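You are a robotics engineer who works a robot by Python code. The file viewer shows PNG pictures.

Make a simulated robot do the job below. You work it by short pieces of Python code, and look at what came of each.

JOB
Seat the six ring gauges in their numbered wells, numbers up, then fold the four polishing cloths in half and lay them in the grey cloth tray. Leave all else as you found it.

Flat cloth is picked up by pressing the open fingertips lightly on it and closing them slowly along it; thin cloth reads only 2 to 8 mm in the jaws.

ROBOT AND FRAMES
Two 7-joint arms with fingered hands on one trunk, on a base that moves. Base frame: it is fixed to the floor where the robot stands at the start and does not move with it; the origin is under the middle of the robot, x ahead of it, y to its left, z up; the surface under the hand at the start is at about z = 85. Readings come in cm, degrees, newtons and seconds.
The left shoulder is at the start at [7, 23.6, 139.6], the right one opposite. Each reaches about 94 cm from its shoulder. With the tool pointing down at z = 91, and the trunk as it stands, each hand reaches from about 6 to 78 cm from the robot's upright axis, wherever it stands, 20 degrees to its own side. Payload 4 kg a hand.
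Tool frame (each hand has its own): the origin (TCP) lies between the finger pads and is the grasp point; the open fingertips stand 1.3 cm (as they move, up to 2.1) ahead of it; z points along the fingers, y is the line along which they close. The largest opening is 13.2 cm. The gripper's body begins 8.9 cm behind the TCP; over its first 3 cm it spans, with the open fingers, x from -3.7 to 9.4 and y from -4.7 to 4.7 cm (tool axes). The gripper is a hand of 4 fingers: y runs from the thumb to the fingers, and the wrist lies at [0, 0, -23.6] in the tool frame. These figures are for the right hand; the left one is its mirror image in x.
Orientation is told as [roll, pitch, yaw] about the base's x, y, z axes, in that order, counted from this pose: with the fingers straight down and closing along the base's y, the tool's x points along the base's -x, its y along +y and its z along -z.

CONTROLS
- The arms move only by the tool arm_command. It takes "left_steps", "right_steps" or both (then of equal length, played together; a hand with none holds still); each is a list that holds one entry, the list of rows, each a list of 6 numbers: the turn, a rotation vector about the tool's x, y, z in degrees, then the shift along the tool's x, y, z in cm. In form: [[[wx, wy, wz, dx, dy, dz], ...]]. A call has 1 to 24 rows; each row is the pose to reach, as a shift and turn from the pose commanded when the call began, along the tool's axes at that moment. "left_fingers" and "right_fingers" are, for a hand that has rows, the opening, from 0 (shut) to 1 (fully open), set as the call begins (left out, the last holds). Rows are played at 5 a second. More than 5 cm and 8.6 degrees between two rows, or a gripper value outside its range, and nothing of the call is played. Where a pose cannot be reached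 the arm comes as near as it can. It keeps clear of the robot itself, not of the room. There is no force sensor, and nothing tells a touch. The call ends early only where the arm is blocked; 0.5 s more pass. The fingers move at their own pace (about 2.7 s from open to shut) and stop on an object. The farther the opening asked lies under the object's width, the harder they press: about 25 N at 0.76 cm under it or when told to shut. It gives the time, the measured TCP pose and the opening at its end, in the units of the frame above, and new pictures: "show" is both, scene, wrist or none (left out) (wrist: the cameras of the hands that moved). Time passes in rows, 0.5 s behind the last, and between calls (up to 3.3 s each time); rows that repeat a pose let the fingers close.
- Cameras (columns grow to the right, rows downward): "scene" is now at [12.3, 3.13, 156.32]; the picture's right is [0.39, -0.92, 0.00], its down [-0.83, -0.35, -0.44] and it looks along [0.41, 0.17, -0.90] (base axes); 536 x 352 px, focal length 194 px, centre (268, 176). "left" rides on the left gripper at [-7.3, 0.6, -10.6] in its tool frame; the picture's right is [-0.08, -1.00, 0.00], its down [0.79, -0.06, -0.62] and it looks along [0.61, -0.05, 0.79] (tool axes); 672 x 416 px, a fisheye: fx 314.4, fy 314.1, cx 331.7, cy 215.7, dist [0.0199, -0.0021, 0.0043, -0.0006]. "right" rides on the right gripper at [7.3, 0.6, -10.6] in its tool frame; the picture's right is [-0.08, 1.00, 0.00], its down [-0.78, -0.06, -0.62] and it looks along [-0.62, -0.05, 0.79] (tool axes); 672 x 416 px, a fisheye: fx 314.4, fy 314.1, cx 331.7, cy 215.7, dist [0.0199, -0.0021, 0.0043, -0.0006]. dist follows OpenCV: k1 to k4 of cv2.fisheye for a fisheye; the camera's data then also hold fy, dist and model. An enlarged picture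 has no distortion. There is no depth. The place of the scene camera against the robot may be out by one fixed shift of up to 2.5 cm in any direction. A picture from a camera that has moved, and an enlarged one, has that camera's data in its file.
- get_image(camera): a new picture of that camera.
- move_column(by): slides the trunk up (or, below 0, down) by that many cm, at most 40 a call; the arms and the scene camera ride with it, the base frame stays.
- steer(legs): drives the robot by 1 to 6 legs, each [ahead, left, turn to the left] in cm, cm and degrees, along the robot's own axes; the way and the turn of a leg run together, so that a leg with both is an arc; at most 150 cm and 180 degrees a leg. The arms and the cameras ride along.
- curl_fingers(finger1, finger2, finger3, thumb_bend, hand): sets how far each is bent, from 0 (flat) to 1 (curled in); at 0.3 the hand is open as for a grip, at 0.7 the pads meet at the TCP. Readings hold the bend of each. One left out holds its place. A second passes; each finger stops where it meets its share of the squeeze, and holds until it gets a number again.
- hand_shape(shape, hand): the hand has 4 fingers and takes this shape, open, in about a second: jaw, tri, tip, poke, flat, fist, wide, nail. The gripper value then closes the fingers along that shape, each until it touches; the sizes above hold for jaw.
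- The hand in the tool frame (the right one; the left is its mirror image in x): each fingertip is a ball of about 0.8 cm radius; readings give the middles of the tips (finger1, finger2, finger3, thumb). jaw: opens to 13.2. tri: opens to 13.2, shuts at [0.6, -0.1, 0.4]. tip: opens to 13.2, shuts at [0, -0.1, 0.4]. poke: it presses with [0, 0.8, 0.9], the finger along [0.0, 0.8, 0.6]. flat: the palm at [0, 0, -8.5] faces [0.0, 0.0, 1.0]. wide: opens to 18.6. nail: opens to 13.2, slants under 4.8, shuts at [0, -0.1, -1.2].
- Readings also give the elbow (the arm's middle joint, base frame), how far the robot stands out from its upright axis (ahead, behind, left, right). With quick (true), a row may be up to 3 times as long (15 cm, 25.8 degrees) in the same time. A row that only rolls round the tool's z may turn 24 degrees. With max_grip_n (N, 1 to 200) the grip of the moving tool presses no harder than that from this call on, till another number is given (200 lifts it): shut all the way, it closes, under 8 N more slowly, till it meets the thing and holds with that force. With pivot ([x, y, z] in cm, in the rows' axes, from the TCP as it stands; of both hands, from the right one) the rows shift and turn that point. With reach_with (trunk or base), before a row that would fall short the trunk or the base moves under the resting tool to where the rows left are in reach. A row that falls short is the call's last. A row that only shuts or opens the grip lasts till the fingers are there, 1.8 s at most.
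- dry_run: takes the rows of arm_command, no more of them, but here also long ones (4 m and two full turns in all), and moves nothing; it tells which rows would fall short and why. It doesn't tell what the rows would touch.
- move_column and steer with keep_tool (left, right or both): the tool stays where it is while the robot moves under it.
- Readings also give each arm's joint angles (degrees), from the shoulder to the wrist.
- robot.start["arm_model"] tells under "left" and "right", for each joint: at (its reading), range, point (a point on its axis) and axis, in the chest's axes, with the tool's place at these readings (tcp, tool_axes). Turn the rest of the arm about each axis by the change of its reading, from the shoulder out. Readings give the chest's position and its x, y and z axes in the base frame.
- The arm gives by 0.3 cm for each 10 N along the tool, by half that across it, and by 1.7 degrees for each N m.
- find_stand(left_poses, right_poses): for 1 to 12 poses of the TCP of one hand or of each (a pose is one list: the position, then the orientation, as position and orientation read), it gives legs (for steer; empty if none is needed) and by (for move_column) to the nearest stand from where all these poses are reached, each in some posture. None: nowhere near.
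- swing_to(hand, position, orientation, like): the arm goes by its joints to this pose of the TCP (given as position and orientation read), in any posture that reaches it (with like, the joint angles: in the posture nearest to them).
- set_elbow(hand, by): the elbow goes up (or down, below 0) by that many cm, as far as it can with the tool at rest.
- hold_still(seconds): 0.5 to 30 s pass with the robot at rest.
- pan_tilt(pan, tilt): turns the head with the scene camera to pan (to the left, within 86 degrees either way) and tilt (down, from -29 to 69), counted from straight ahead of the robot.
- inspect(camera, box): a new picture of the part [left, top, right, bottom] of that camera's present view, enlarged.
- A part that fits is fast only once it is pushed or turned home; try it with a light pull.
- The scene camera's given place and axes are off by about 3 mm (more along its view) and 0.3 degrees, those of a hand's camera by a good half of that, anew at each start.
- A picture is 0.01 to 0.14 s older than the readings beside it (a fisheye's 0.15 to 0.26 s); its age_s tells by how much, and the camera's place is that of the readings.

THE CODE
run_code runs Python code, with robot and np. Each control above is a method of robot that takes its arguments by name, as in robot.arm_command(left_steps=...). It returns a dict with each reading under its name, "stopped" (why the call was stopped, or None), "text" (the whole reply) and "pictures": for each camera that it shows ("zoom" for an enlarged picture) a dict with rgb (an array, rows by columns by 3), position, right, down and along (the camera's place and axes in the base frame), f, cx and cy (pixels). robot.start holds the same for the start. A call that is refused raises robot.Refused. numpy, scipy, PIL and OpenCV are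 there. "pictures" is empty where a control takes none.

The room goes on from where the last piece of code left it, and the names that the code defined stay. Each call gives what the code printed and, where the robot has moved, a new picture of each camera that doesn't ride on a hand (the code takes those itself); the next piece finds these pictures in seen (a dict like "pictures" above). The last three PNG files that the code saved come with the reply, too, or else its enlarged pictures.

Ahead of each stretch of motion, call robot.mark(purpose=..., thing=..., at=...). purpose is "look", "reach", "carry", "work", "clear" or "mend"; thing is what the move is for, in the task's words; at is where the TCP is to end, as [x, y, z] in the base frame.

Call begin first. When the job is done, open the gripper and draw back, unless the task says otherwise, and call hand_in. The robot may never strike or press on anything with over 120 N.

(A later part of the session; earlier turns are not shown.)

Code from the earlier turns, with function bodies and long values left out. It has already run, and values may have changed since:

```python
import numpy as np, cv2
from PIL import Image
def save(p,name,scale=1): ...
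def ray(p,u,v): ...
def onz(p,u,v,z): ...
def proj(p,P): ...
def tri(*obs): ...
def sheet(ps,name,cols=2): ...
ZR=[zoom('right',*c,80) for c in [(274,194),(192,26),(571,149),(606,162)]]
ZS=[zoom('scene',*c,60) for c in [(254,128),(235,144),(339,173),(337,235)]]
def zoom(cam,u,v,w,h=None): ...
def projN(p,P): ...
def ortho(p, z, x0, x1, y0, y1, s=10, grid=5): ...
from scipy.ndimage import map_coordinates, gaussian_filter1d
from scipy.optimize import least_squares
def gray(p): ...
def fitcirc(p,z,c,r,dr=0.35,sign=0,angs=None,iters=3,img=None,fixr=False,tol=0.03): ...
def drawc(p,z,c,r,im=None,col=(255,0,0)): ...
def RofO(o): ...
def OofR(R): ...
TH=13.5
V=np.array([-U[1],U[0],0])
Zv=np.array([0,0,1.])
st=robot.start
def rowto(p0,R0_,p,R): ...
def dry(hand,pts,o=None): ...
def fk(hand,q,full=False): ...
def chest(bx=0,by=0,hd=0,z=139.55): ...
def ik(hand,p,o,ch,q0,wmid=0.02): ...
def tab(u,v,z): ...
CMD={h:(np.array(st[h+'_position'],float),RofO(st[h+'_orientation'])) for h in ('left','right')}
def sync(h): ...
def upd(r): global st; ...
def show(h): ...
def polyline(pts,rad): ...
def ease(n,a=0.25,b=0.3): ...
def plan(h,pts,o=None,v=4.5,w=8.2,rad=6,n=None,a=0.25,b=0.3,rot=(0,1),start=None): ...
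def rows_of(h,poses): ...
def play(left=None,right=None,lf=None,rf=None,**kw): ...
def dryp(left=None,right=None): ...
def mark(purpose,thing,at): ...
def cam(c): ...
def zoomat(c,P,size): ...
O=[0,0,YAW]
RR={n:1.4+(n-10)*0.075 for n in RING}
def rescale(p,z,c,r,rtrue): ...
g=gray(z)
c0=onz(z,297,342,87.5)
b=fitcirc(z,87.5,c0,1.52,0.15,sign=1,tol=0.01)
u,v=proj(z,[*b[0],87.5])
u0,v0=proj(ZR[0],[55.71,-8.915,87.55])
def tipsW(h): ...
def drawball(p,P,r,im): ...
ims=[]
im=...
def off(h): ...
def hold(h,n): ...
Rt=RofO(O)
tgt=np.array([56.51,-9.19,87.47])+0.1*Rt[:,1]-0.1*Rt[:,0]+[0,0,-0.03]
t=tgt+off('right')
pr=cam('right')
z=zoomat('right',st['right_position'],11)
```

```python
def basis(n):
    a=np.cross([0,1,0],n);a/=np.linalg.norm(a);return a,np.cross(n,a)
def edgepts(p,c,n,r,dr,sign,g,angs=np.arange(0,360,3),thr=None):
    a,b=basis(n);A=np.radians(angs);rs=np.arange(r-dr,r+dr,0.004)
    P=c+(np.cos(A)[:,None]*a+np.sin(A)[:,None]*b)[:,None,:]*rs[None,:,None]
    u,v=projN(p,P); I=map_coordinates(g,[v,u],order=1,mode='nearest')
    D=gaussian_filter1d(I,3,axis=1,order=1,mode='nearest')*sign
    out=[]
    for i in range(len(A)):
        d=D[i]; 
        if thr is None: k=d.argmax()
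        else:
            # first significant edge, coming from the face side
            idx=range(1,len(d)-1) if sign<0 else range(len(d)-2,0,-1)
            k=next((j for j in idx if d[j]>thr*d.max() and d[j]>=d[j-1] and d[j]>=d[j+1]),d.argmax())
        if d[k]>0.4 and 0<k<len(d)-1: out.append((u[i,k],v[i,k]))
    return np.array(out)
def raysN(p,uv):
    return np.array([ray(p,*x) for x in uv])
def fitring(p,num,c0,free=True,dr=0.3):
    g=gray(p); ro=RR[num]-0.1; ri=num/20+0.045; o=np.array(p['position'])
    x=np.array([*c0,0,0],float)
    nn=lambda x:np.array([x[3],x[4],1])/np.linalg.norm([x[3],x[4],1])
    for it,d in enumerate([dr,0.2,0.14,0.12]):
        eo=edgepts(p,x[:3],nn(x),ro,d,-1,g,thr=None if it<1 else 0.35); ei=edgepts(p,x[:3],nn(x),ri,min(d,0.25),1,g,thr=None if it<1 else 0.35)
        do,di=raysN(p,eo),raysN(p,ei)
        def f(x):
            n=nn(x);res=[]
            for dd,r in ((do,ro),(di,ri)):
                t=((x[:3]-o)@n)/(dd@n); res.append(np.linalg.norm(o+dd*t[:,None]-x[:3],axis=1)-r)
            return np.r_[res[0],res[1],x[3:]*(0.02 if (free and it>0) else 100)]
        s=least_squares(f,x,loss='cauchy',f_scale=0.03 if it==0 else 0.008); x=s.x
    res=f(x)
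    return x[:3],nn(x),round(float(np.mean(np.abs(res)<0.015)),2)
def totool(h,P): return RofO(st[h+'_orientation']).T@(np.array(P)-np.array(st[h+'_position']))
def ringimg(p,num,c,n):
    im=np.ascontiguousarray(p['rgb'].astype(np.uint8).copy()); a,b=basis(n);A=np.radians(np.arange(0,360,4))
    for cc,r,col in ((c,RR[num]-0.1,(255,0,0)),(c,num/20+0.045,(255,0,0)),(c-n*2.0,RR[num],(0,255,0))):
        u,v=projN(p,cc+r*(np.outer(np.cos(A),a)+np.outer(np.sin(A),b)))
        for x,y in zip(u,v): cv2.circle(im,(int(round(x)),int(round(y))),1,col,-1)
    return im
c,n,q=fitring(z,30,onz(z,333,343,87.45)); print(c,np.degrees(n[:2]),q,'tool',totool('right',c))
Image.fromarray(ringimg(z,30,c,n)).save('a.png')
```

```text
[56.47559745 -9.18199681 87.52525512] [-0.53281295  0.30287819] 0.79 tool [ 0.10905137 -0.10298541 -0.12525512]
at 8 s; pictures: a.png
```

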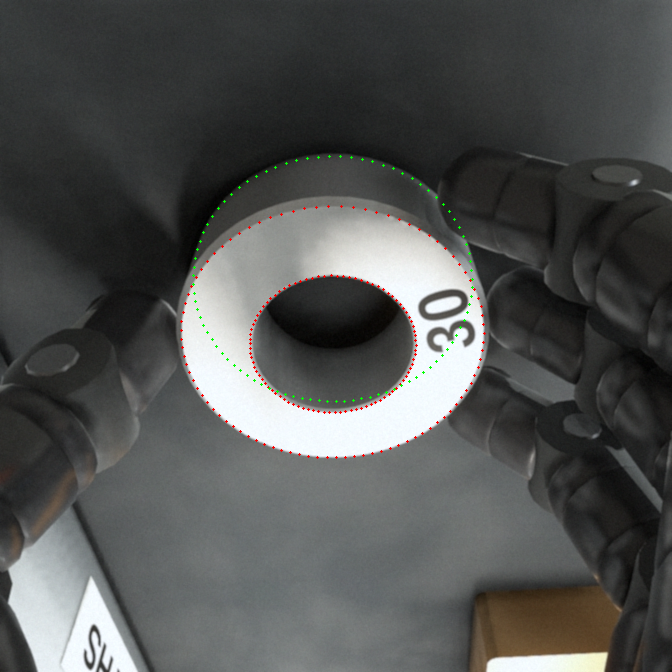

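```python
WELL={10:(37.41,36.01),14:(38.64,30.875),18:(40.02,25.16),22:(41.52,18.86),26:(43.17,11.98),30:(44.96,4.5)}
hv=np.array([45.75,4.15,94.6])
mark('carry','ring gauge 30',(45.75,4.15,88.8))
p0=CMD['right'][0]
r=play(right=plan('right',[p0+[0,0,7.5],hv+[0,0,0.5],hv],v=3.5,rad=5)); show('right')
pr=cam('right'); z=zoomat('right',np.array(st['right_position'])+RofO(O)@[1.2,0,0],11); sheet([pr,z],'a.png')
c,n,q=fitring(z,30,np.array(st['right_position'])+RofO(st['right_orientation'])@[0.11,-0.1,-0.12]); print(c,np.degrees(n[:2]),q,'tool',totool('right',c))
```

```text
right pos [45.62, 4.03, 94.68] ori [0.0, -0.1, 103.4] w 0.0 q [91.1, 0.9, -116.6, 90.9, -63.3, 0.5, -13.5]
   tips [[2.37, 0.4, 0.48], [0.01, 0.9, 0.53], [-2.27, 0.51, 0.52], [0.06, -0.66, 0.53]] bend [0.71, 0.69, 0.71, 0.7] | cmd [45.75  4.15 94.6 ] [  0.    0.  103.5]
[46.02940348  4.11102526 94.27536128] [9.4772654  4.28515823] 0.28 tool [ 0.01676519 -0.41703526  0.40461008]
at 10 s; pictures: scene, a.png
```

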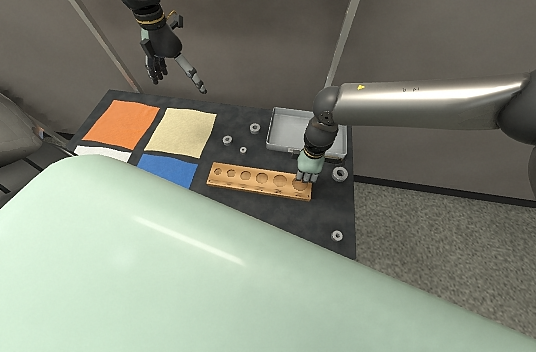

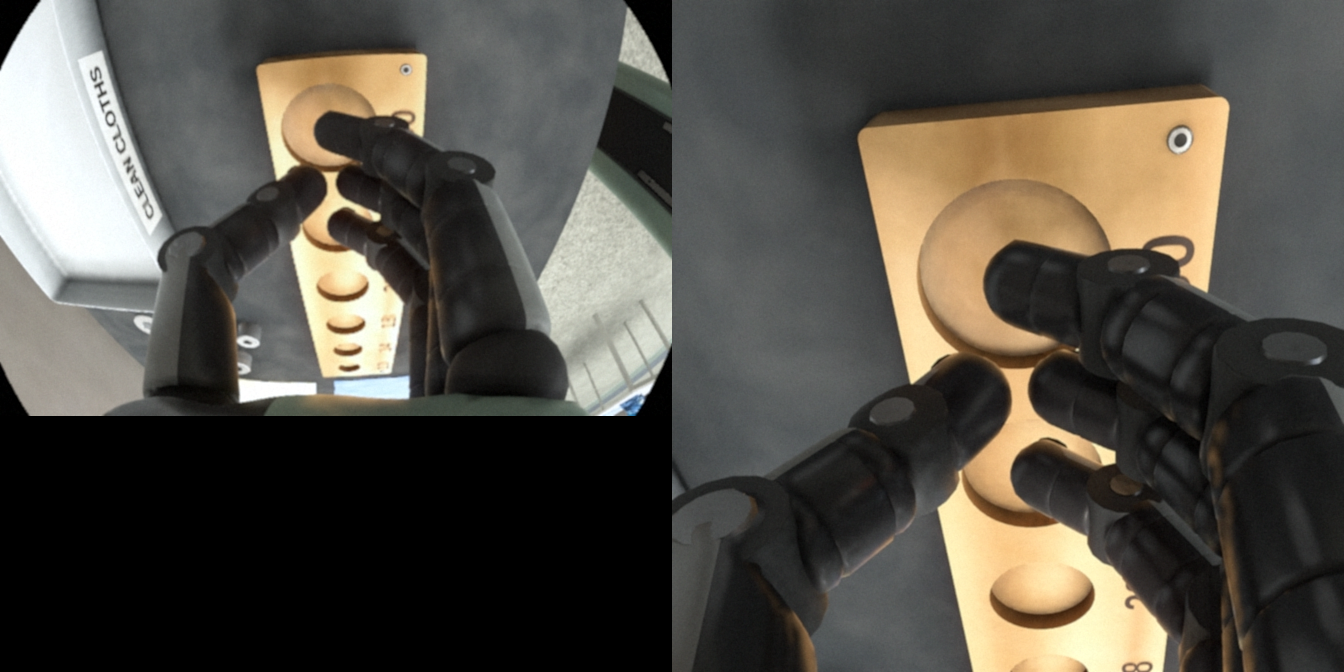

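```python
Ptip=np.array(st['right_position'])
zs_=zoomat('scene',Ptip+[0,0,-3],24); zl_=zoomat('left',Ptip+[0,0,-3],18); z30=zoomat('scene',[56,-9,87.5],20)
def withballs(zz,h,gam=0.7):
    im=np.ascontiguousarray((255*(zz['rgb']/255.)**gam).astype(np.uint8))
    for t in tipsW(h): drawball(zz,t,0.8,im)
    return im
a=withballs(zs_,'right'); b=withballs(zl_,'right')
fs=fitcirc(zs_,87.55,(45,4.3),2.96,0.7,sign=1); fl=fitcirc(zl_,87.55,(44.86,4.58),2.96,0.3,sign=1); print(fs,fl)
Image.fromarray(a).resize((1072,704),Image.LANCZOS).save('a.png'); Image.fromarray(b).resize((1100,1100),Image.LANCZOS).save('b.png'); save(z30,'c.png')
c,n,q=fitring(z30,30,np.array([55.9,-9.3,87.5]),dr=0.5); print(c,np.degrees(n[:2]),q)
c,n,q=fitring(ZS[2],30,np.array([55.9,-9.3,87.5]),dr=0.5); print('before',c,np.degrees(n[:2]),q)
fw=fitcirc(z,87.5,(45.75,4.15),2.96,0.4,sign=1,tol=0.015); print(fw,rescale(z,87.5,fw[0],fw[1],2.96))
```

```text
(array([45.308,  3.814]), np.float64(2.987), 60, 90) (array([44.867,  4.577]), np.float64(2.955), 86, 90)
[54.41924288 -9.08933392 90.03491277] [ 0.67000709 -0.06013354] 0.43
before [54.96834461 -9.21132258 89.13376848] [-0.43314848 -1.03258162] 0.37
(array([45.687,  4.136]), np.float64(2.96), 59, 90) [45.687  4.136 87.5  ]
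at 10 s; pictures: a.png, b.png, c.png
```

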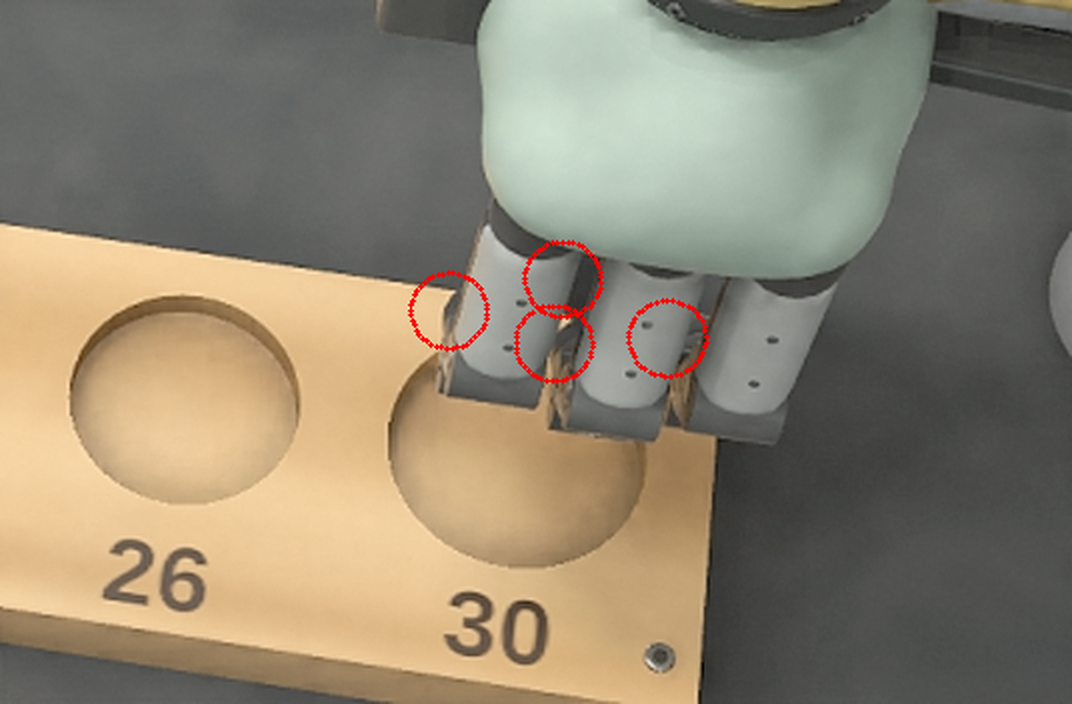

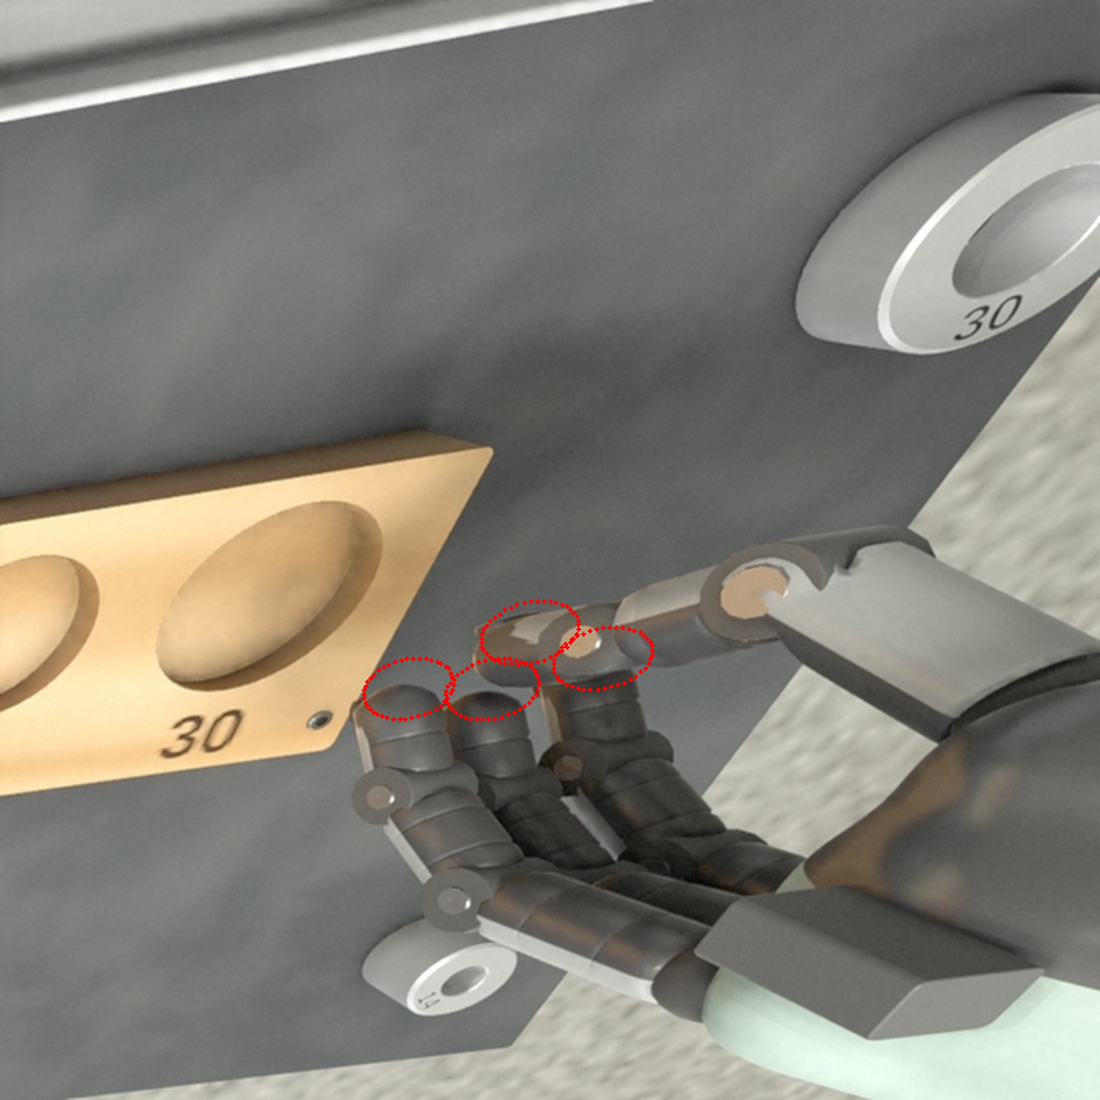

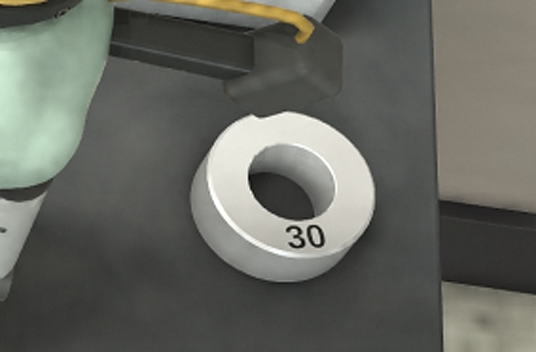

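```python
DX={'right':0.45,'left':0.0}
hv=np.array([56.4,-8.75,92.5])
mark('mend','ring gauge 30',(56.4,-8.75,87))
r=play(right=plan('right',[hv+[-1,1.2,2.3],hv],v=3.0,rad=4),rf=0.58); show('right')
z=zoomat('right',(56.5,-9.2,87.5),11)
c,n,q=fitring(z,30,np.array([56.5,-9.2,87.5]),dr=0.6); print(c,np.degrees(n[:2]),q,'tool',totool('right',c))
Image.fromarray(ringimg(z,30,c,n)).save('a.png')
```

```text
right pos [56.33, -8.86, 92.57] ori [0.1, -0.1, 103.5] w 7.67 q [91.9, 12.7, -124.0, 79.4, -57.0, 7.6, -35.1]
   tips [[2.3, 4.63, 0.49], [0.01, 4.6, 0.59], [-2.24, 4.58, 0.55], [-0.04, -4.91, 0.38]] bend [0.47, 0.47, 0.47, 0.47] | cmd [56.4  -8.75 92.5 ] [  0.    0.  103.5]
[56.54926352 -9.18795098 87.25957616] [ 0.10312013 -0.46470676] 0.7 tool [ 0.37934359 -0.1459137   5.30952327]
at 13 s; pictures: scene, a.png
```

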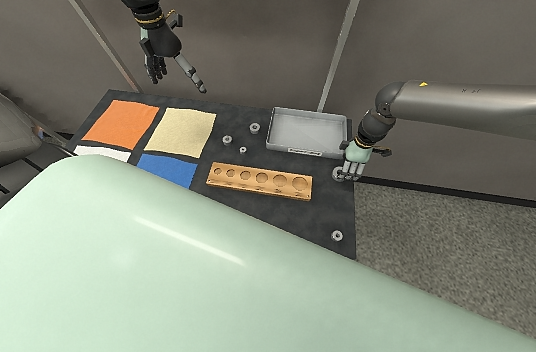

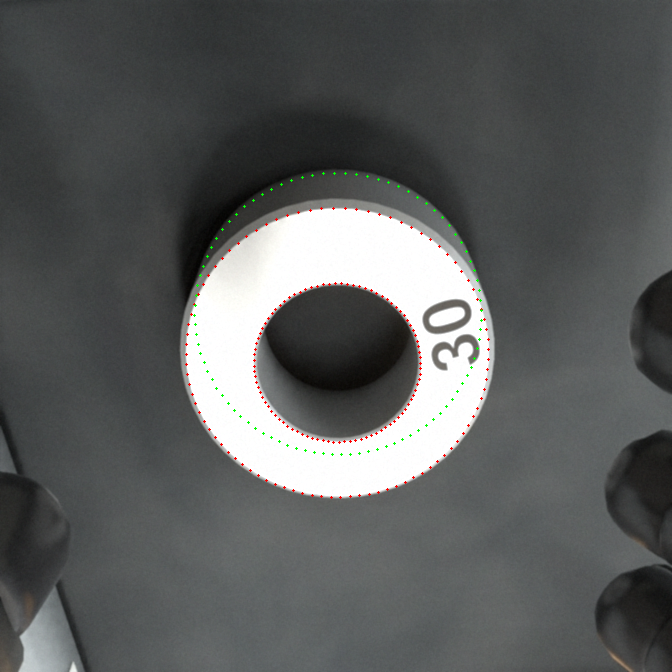

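```python
b=fitcirc(z,87.5,c,1.54,0.15,sign=1,tol=0.01); print('bore',b,rescale(z,87.5,b[0],b[1],1.543))
t=fitcirc(z,87.5,b[0],2.8,0.15,sign=-1,tol=0.01); print('top',t,rescale(z,87.5,t[0],t[1],2.8))
print(z['position'],z['along'],totool('right',z['position']))
Image.fromarray(ringimg(z,30,c,n)[150:520,160:530]).resize((1110,1110),Image.LANCZOS).save('a.png')
```

```text
bore (array([56.565, -9.325]), np.float64(1.478), 56, 90) [56.52475981 -9.02616712 86.80866035]
top (array([56.553, -9.284]), np.float64(2.771), 62, 90) [56.54329845 -9.2124576  87.33548178]
[ 57.48 -16.12 103.22] [-0.098   0.6103 -0.7861] [  7.30926888   0.5951971  -10.66175074]
at 13 s; pictures: a.png
```

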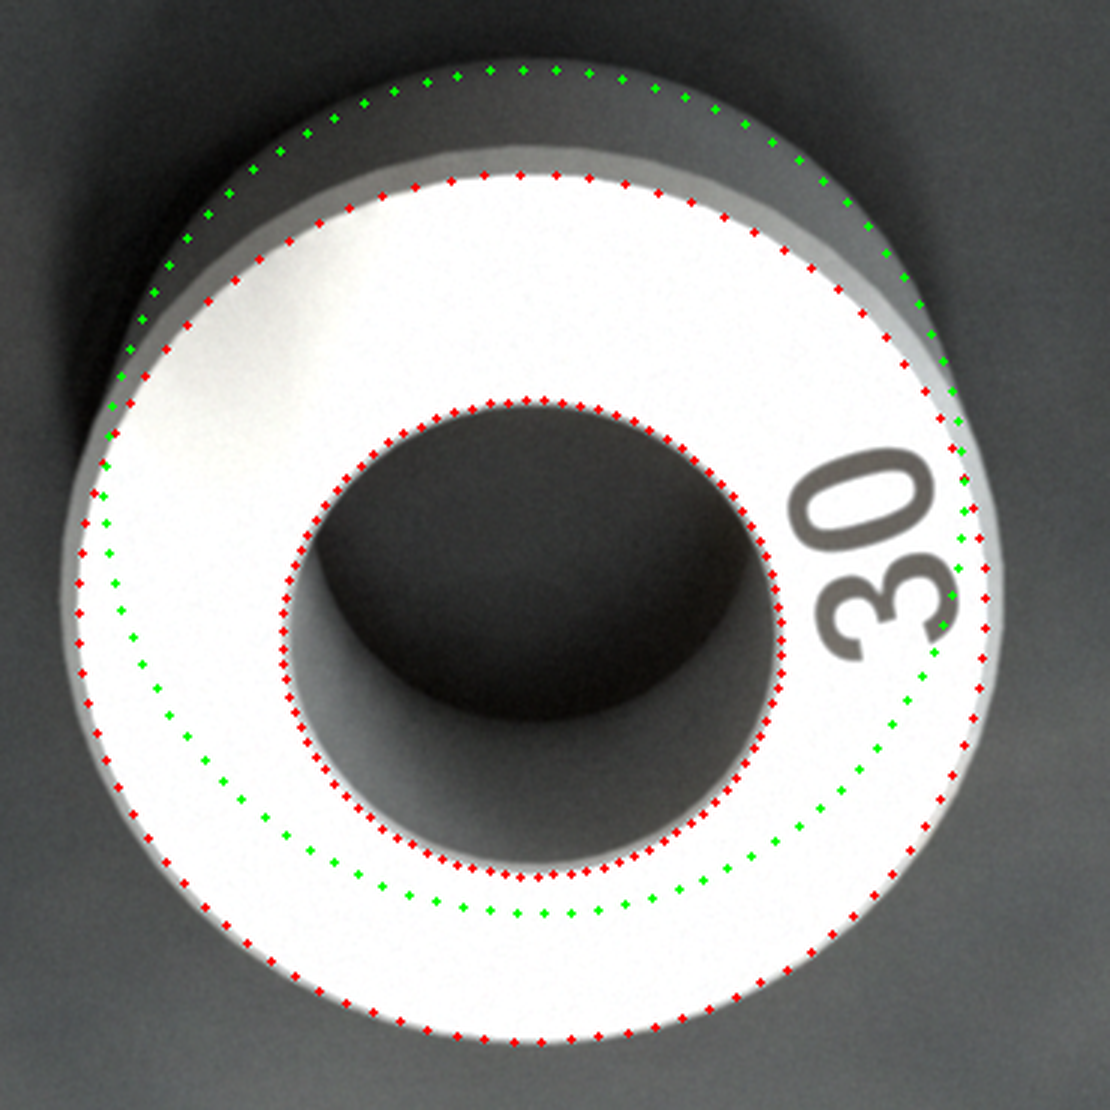

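```python
tgt=np.array([56.55,-9.21,86.87])+0.13*Rt[:,1]-DX['right']*Rt[:,0]
mark('mend','ring gauge 30',tgt)
t=tgt+off('right')
r=play(right=plan('right',[t+[0,0,3],t],v=2.0,rad=2)); show('right')
r=play(right=hold('right',1),rf=0,max_grip_n=25); show('right')
zg=zoomat('right',st['right_position'],11)
c,n,q=fitring(zg,30,np.array([56.55,-9.21,87.35])); print(c,np.degrees(n[:2]),q,'tool',totool('right',c)); cg=totool('right',c)
i1=ringimg(zg,30,c,n)
mark('carry','ring gauge 30',(45.6,4.6,88.4))
r=play(right=plan('right',[t+[0,0,3]],v=1.0)); show('right')
z=zoomat('right',st['right_position'],11)
c,n,q=fitring(z,30,np.array(st['right_position'])+Rt@cg); print(c,np.degrees(n[:2]),q,'tool',totool('right',c))
sheet([i1,ringimg(z,30,c,n)],'a.png')
```

```text
right pos [56.33, -8.75, 86.95] ori [0.0, 0.0, 103.5] w 7.67 q [85.4, 10.0, -126.1, 72.2, -53.2, 6.1, -37.8]
   tips [[2.3, 4.63, 0.49], [0.01, 4.6, 0.59], [-2.24, 4.58, 0.55], [-0.04, -4.91, 0.38]] bend [0.47, 0.47, 0.47, 0.47] | cmd [56.39 -8.69 86.8 ] [  0.    0.  103.5]
right pos [56.34, -8.8, 86.91] ori [0.1, 0.0, 103.5] w 4.62 q [85.4, 9.9, -126.1, 71.9, -53.3, 6.3, -37.9]
   tips [[2.33, 2.66, 0.52], [-0.02, 3.48, 0.5], [-2.3, 2.6, 0.52], [-0.05, -3.49, 0.28]] bend [0.59, 0.54, 0.59, 0.54] | cmd [56.39 -8.69 86.8 ] [  0.    0.  103.5]
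[56.46046949 -9.18445858 87.5304905 ] [-0.52272234  0.33426501] 0.77 tool [ 0.40195901 -0.02630783 -0.62053736]
right pos [56.28, -8.75, 89.88] ori [0.1, 0.0, 103.5] w 4.62 q [88.6, 11.6, -124.4, 76.3, -55.6, 6.3, -36.4]
   tips [[2.33, 2.66, 0.52], [-0.02, 3.48, 0.5], [-2.3, 2.6, 0.52], [-0.05, -3.49, 0.28]] bend [0.59, 0.54, 0.59, 0.54] | cmd [56.39 -8.69 89.8 ] [  0.    0.  103.5]
[56.43731593 -9.12753498 90.49079364] [-1.1540071  -0.22354399] 0.85 tool [ 0.40382833 -0.06376936 -0.61090586]
at 18 s; pictures: scene, a.png
```

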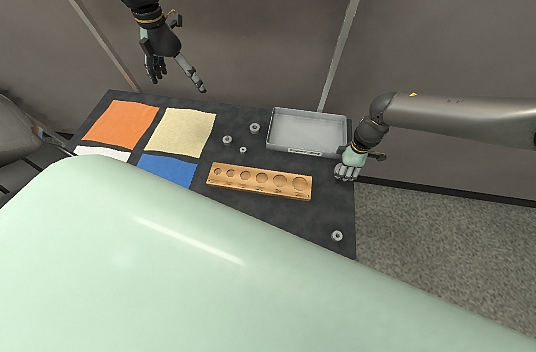

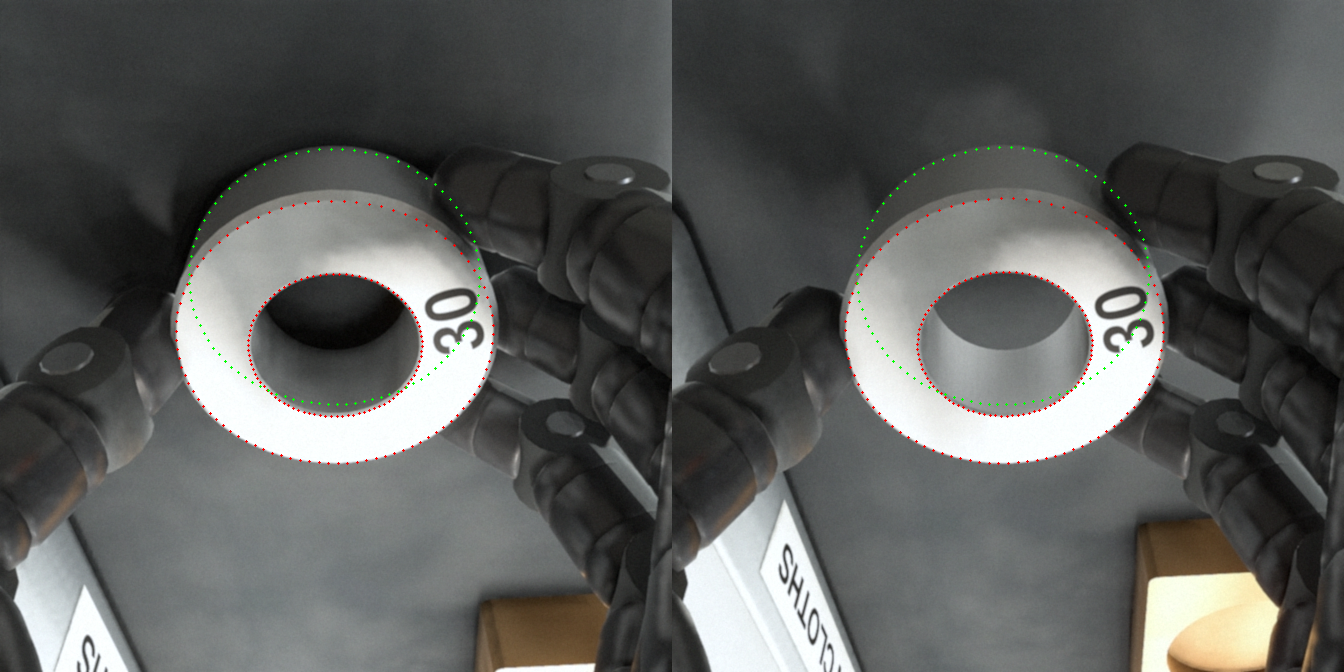

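```python
ct=totool('right',c)
wc=np.array([45.687,4.136,87.5])
hv=wc-Rt@ct+[0,0,2.2+4.5]; print(hv)
t=hv+off('right')
p0=CMD['right'][0]
r=play(right=plan('right',[p0+[0,0,4],t],v=3.0,rad=5)); show('right')
z=zoomat('right',np.array(st['right_position'])+Rt@[1.5,0,0],11)
c,n,q=fitring(z,30,np.array(st['right_position'])+Rt@ct); print(c,np.degrees(n[:2]),q,'tool',totool('right',c))
im=ringimg(z,30,c,n)
az=np.degrees(np.arctan2(Rt[1,0],Rt[0,0]))
fw=fitcirc(z,87.5,wc,2.96,0.3,sign=1,tol=0.015,angs=az+np.arange(-70,71,2),fixr=True); print(fw)
Image.fromarray(drawc(z,87.5,fw[0],fw[1],im,(0,0,255))).resize((1100,1100),Image.LANCZOS).save('a.png')
```

```text
[45.53072075  4.51378386 93.58909414]
right pos [45.55, 4.44, 93.56] ori [0.0, -0.1, 103.4] w 4.62 q [89.6, 0.1, -116.7, 89.3, -63.1, -0.3, -14.1]
   tips [[2.33, 2.66, 0.52], [-0.02, 3.48, 0.5], [-2.3, 2.6, 0.52], [-0.05, -3.49, 0.28]] bend [0.59, 0.54, 0.59, 0.54] | cmd [45.64  4.57 93.51] [  0.    0.  103.5]
[45.71028512  4.06770372 94.18405483] [-1.15099707 -0.15456518] 0.77 tool [ 0.39821679 -0.06964261 -0.6247508 ]
(array([45.627,  4.374]), 2.96, 65, 71)
at 20 s; pictures: scene, a.png
```

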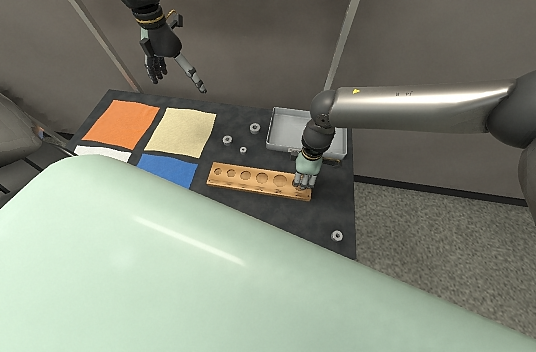

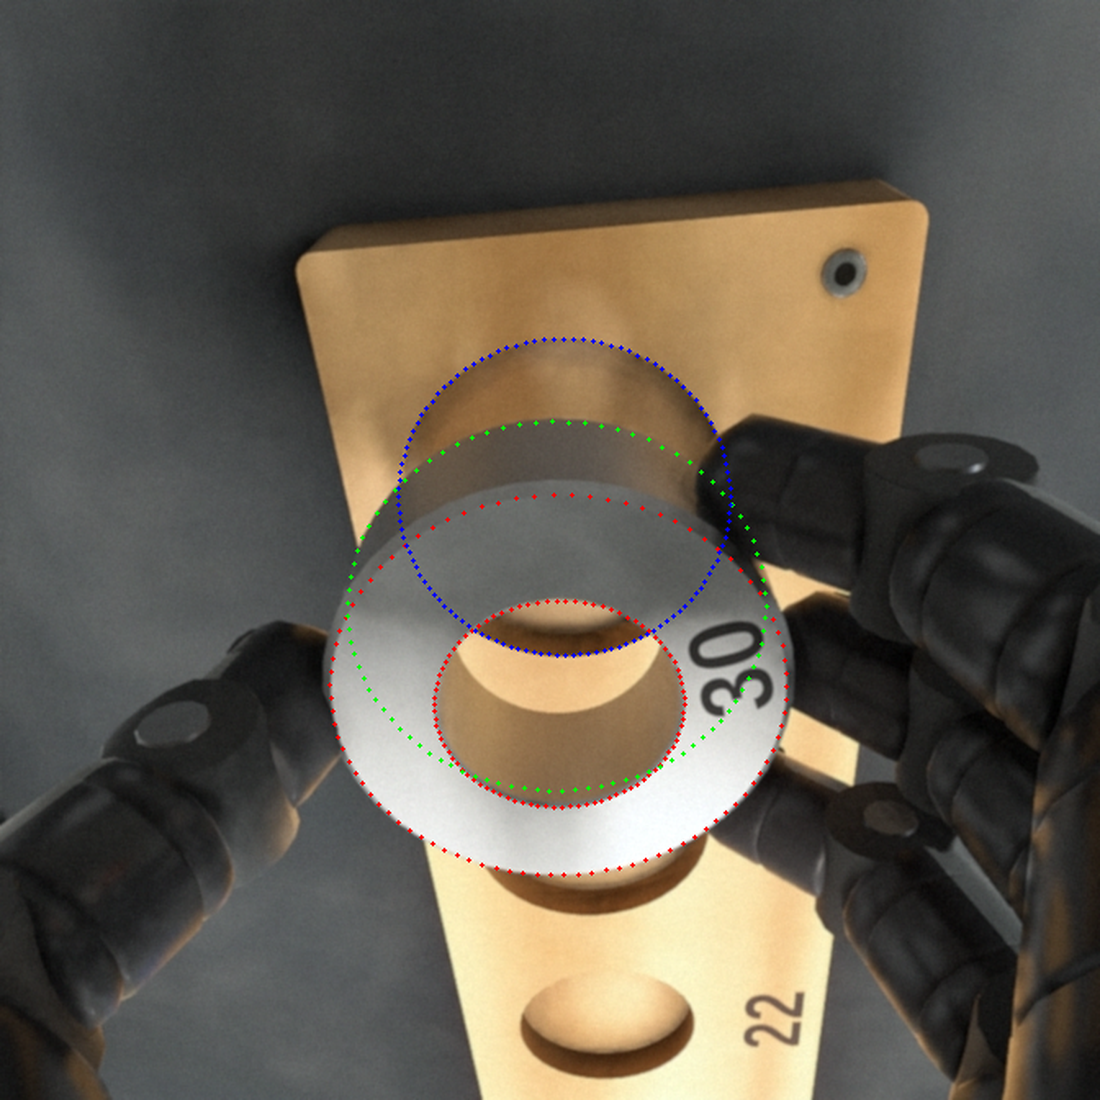

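```python
def woodmask(p):
    im=p['rgb'].astype(float); return cv2.GaussianBlur(((im[...,0]-im[...,2])/(im.sum(2)+20)).astype(np.float32),(0,0),1)
def fitwell(p,num,c0,freez=True,dr=0.35,excl=None):
    g=np.log(gray(p)+10)*100; o=np.array(p['position']); r=RR[num]+0.06; x=np.array(c0,float); wm=woodmask(p)
    for it,d in enumerate([dr,0.15,0.1]):
        e=edgepts(p,x,Zv,r,d,1,g,angs=np.arange(0,360,2))
        dd=raysN(p,e); P=o+dd*((x[2]-o[2])/dd[:,2])[:,None]; rad=(P-x)/np.linalg.norm(P-x,axis=1)[:,None]
        ok=np.ones(len(e),bool)
        for s in (-0.05,0.07):
            u,v=projN(p,P+rad*s); ok&=map_coordinates(wm,[v,u],order=1)>0.12
        if excl is not None: ok&=~excl(e)
        dd=dd[ok];e=e[ok]
        def f(y):
            P=o+dd*((y[2]-o[2])/dd[:,2])[:,None]
            return np.r_[np.linalg.norm(P[:,:2]-y[:2],axis=1)-r,(y[2]-c0[2])*(0.01 if (freez and it>0) else 100)]
        x=least_squares(f,x,loss='cauchy',f_scale=0.03 if it==0 else 0.01).x
    res=f(x)[:-1]
    return x,int((np.abs(res)<0.02).sum()),e[np.abs(res)<0.02]
w,k,e=fitwell(z,30,np.array([45.63,4.37,87.5])); print(w,k)
bot=c-n*2.1
d=w-bot; print('bottom->well',d)
t=CMD['right'][0]+[d[0],d[1],d[2]+0.7]
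r=play(right=plan('right',[t+[0,0,1.5],t],v=1.5,rad=1.5)); show('right')
z=zoomat('right',np.array(st['right_position'])+Rt@[1.5,0,0],11)
c,n,q=fitring(z,30,np.array(st['right_position'])+Rt@ct); print(c,np.degrees(n[:2]),q,'tool',totool('right',c))
im=ringimg(z,30,c,n)
w2,k,e=fitwell(z,30,w,freez=False,dr=0.15); print(w2,k,'bottom->well',w2-(c-n*2.1))
Image.fromarray(drawc(z,w2[2],w2,2.96,im,(0,0,255))).resize((1100,1100),Image.LANCZOS).save('a.png'); save(z,'b.png',1.6)
```

```text
[45.6294736   4.37342506 87.51449412] 98
bottom->well [-0.12299776  0.30005623 -4.56999213]
right pos [45.44, 4.76, 89.69] ori [0.0, -0.1, 103.5] w 4.62 q [85.4, -1.7, -119.2, 84.7, -60.4, -2.2, -16.4]
   tips [[2.33, 2.66, 0.52], [-0.02, 3.48, 0.5], [-2.3, 2.6, 0.52], [-0.05, -3.49, 0.28]] bend [0.59, 0.54, 0.59, 0.54] | cmd [45.52  4.87 89.64] [  0.    0.  103.5]
[45.59100287  4.39192274 90.29153543] [-0.70611862  0.08656515] 0.83 tool [ 0.3921077  -0.06090472 -0.60222071]
[45.6208752   4.30779118 87.51449421] 23 bottom->well [ 0.00399173 -0.08095878 -0.6772031 ]
at 22 s; pictures: scene, a.png, b.png
```

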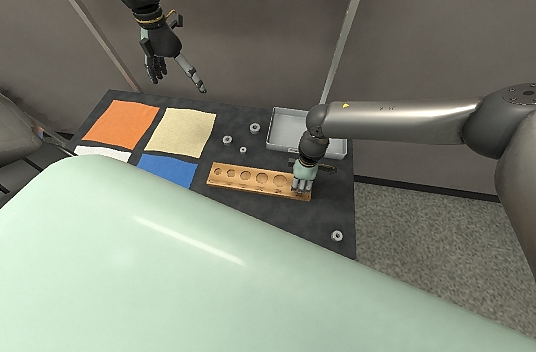

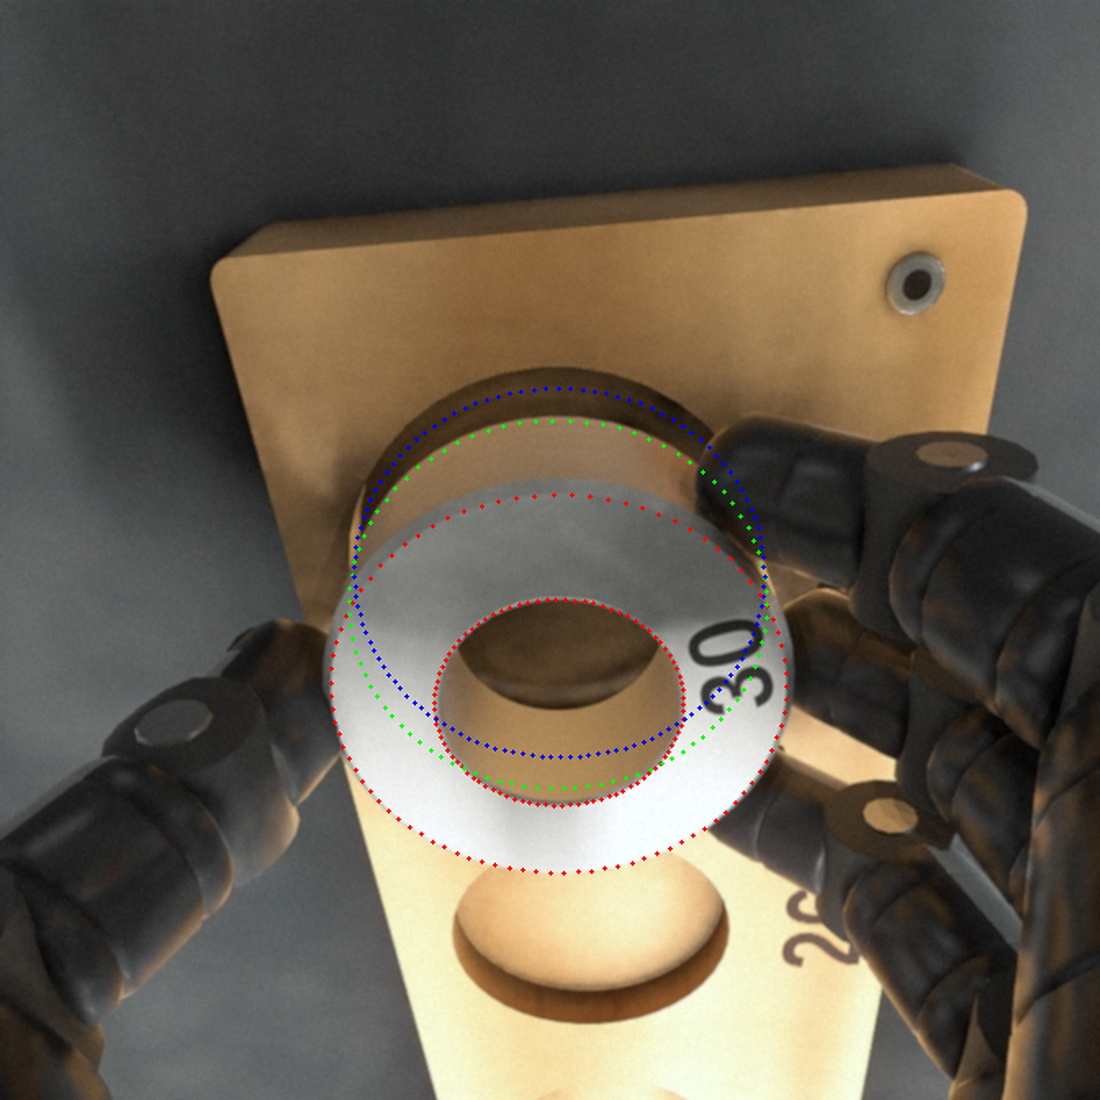

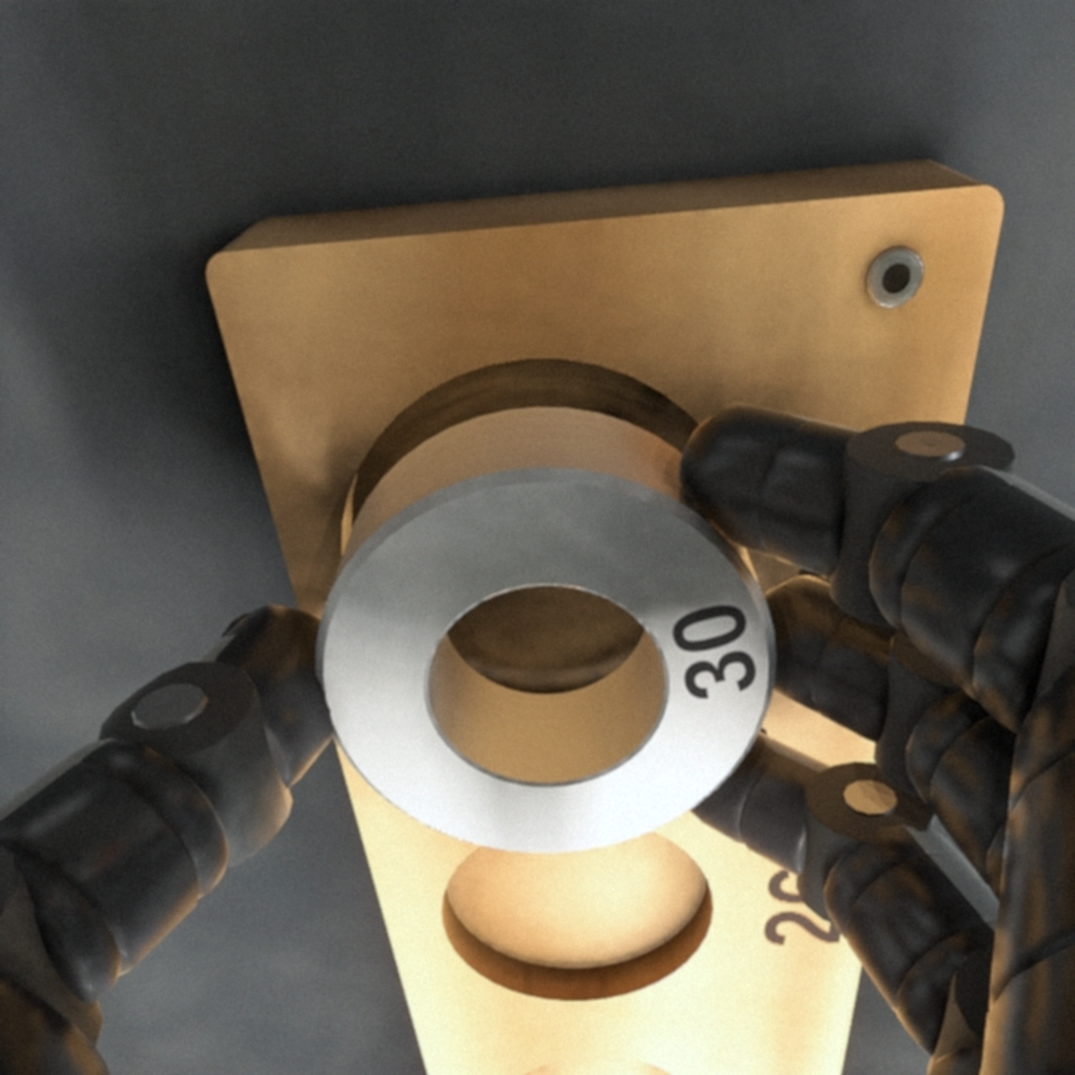

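```python
w26,k,e=fitwell(z,26,np.array([45.66,4.08,87.5])+V*7.66); print('26',w26,k,'-> 30',w26-V*7.66)
w2,k,e=fitwell(z,30,np.array([45.66,4.08,w26[2]]),freez=False,dr=0.2); print(w2,k,'bottom->well',w2-(c-n*2.1))
w3,k,e=fitwell(z,30,w2,freez=True,dr=0.1); print(w3,k,'bottom->well',w3-(c-n*2.1))
# ring bottom edge, for its height
for hgt in (2.0,2.1,2.2,2.3):
    g=np.log(gray(z)+10)*100
    ee=edgepts(z,c-n*hgt,n,2.9,0.15,-1,g,angs=np.arange(0,360,2)); ee=ee[(ee[:,1]<290)&(abs(ee[:,0]-335)<70)]
    P=np.array([onz(z,*x,(c-n*hgt)[2]) for x in ee]); print(hgt,len(ee),np.median(np.linalg.norm(P[:,:2]-(c-n*hgt)[:2],axis=1)))
Image.fromarray(drawc(z,w26[2],w26,2.66,drawc(z,w2[2],w2,2.96,ringimg(z,30,c,n),(0,0,255)),(0,0,255))).resize((1100,1100),Image.LANCZOS).save('a.png')
```

```text
26 [43.91900757 11.798333   87.22342933] 39 -> 30 [45.70719906  4.34997941 87.22342933]
[45.68225441  4.13738245 87.22342964] 55 bottom->well [ 0.06537094 -0.2513675  -0.96826768]
[45.68520083  4.10595572 87.33774037] 55 bottom->well [ 0.06831737 -0.28279424 -0.85395694]
2.0 29 2.9544575504159503
2.1 29 2.9227115123724414
2.2 30 2.8907944989155654
2.3 30 2.859663694168664
at 22 s; pictures: a.png
```

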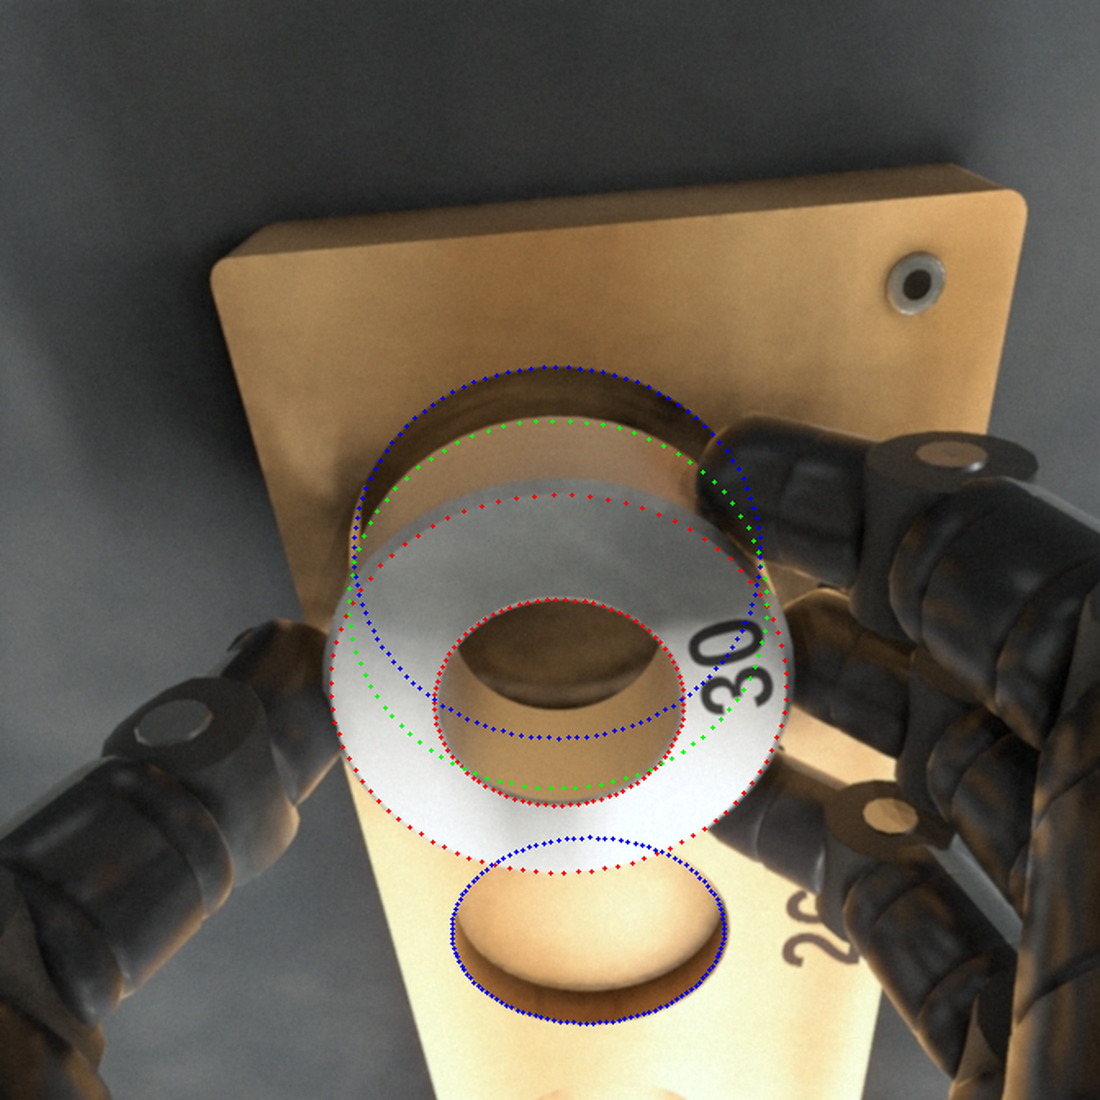

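```python
WS={30:0,26:7.68,22:14.76,18:21.24,14:27.12,10:32.40}
def fitblock(p,num,c0,use,dr=0.35,yaw0=TH):
    g=np.log(gray(p)+10)*100; o=np.array(p['position']); wm=woodmask(p); x=np.array([*c0,yaw0],float)
    cen=lambda x,k: x[:3]+(WS[k]-WS[num])*np.array([-np.sin(np.radians(x[3])),np.cos(np.radians(x[3])),0])
    H,W=g.shape
    for it,d in enumerate([dr,0.2,0.12,0.1]):
        E={}
        for k in use:
            cc=cen(x,k); e=edgepts(p,cc,Zv,RR[k]+0.06,d,1,g,angs=np.arange(0,360,2))
            if len(e)==0: continue
            dd=raysN(p,e); P=o+dd*((x[2]-o[2])/dd[:,2])[:,None]; rad=(P-cc)/np.linalg.norm(P-cc,axis=1)[:,None]
            ok=(e[:,0]>3)&(e[:,0]<W-4)&(e[:,1]>3)&(e[:,1]<H-4)
            for s,th in ((-0.05,0.1),(0.07,0.06)):
                u,v=projN(p,P+rad*s); ok&=map_coordinates(wm,[v,u],order=1)>th
            u,v=projN(p,P+rad*0.07); ok&=map_coordinates(gray(p),[v,u],order=1)>45
            if ok.sum(): E[k]=(dd[ok],e[ok])
        def f(y):
            res=[]
            for k,(dd,e) in E.items():
                P=o+dd*((y[2]-o[2])/dd[:,2])[:,None]; res.append(np.linalg.norm((P-cen(y,k))[:,:2],axis=1)-RR[k]-0.06)
            return np.r_[np.concatenate(res),(y[2]-c0[2])*0.02,(y[3]-yaw0)*0.02]
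        x=least_squares(f,x,loss='cauchy',f_scale=[0.06,0.03,0.015,0.015][it]).x
    res=f(x)[:-2]; i=0; cnt={}
    for k,(dd,e) in E.items(): cnt[k]=int((np.abs(res[i:i+len(e)])<0.025).sum()); i+=len(e)
    return x,cnt,{k:cen(x,k) for k in WS}
HB=2.2
def look(h,num,ct,w0,use,dr=0.35,size=13,name='a.png'):
    R=RofO(st[h+'_orientation']); sx=1 if h=='right' else -1
    z=zoomat(h,np.array(st[h+'_position'])+R@[0.8*sx,0,0],size)
    c,n,q=fitring(z,num,np.array(st[h+'_position'])+R@ct)
    x,cnt,cs=fitblock(z,num,w0,use,dr)
    d=x[:3]-(c-n*HB)
    print('ring',np.round(c,2),'tilt',np.round(np.degrees(n[:2]),1),q,'tool',np.round(totool(h,c),2),'| well',np.round(x,2),cnt,'| bottom->well',np.round(d,2))
    im=ringimg(z,num,c,n)
    for k in use: drawc(z,x[2],cs[k],RR[k]+0.06,im,(0,0,255))
    Image.fromarray(im).resize((1008,1008),Image.LANCZOS).save(name)
    return d,x[:3],totool(h,c),z
d,w,ct,z=look('right',30,ct,np.array([45.68,4.08,87.45]),[30,26,22],dr=0.2)
if np.linalg.norm(d[:2]-[0.07,-0.3])<0.12:
    t=CMD['right'][0]+[d[0],d[1],d[2]+0.2]
    r=play(right=plan('right',[t],n=2)); show('right')
    d,w,ct,z=look('right',30,ct,w,[30,26,22],dr=0.25)
```

```text
ring [45.59  4.39 90.29] tilt [-0.6  0.1] 0.79 tool [ 0.39 -0.06 -0.6 ] | well [45.69  4.1  87.38 13.38] {30: 57, 26: 66, 22: 54} | bottom->well [ 0.07 -0.29 -0.71]
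right pos [45.47, 4.42, 89.19] ori [0.0, -0.1, 103.5] w 4.62 q [84.9, -1.4, -119.7, 84.5, -59.9, -2.5, -16.9]
   tips [[2.33, 2.66, 0.52], [-0.02, 3.48, 0.5], [-2.3, 2.6, 0.52], [-0.05, -3.49, 0.28]] bend [0.59, 0.54, 0.59, 0.54] | cmd [45.59  4.58 89.13] [  0.    0.  103.5]
ring [45.64  4.06 89.78] tilt [-1.  -0.2] 0.72 tool [ 0.39 -0.08 -0.59] | well [45.68  4.11 87.4  13.43] {30: 41, 26: 59, 22: 51} | bottom->well [-0.    0.05 -0.19]
at 22 s; pictures: scene, a.png
```

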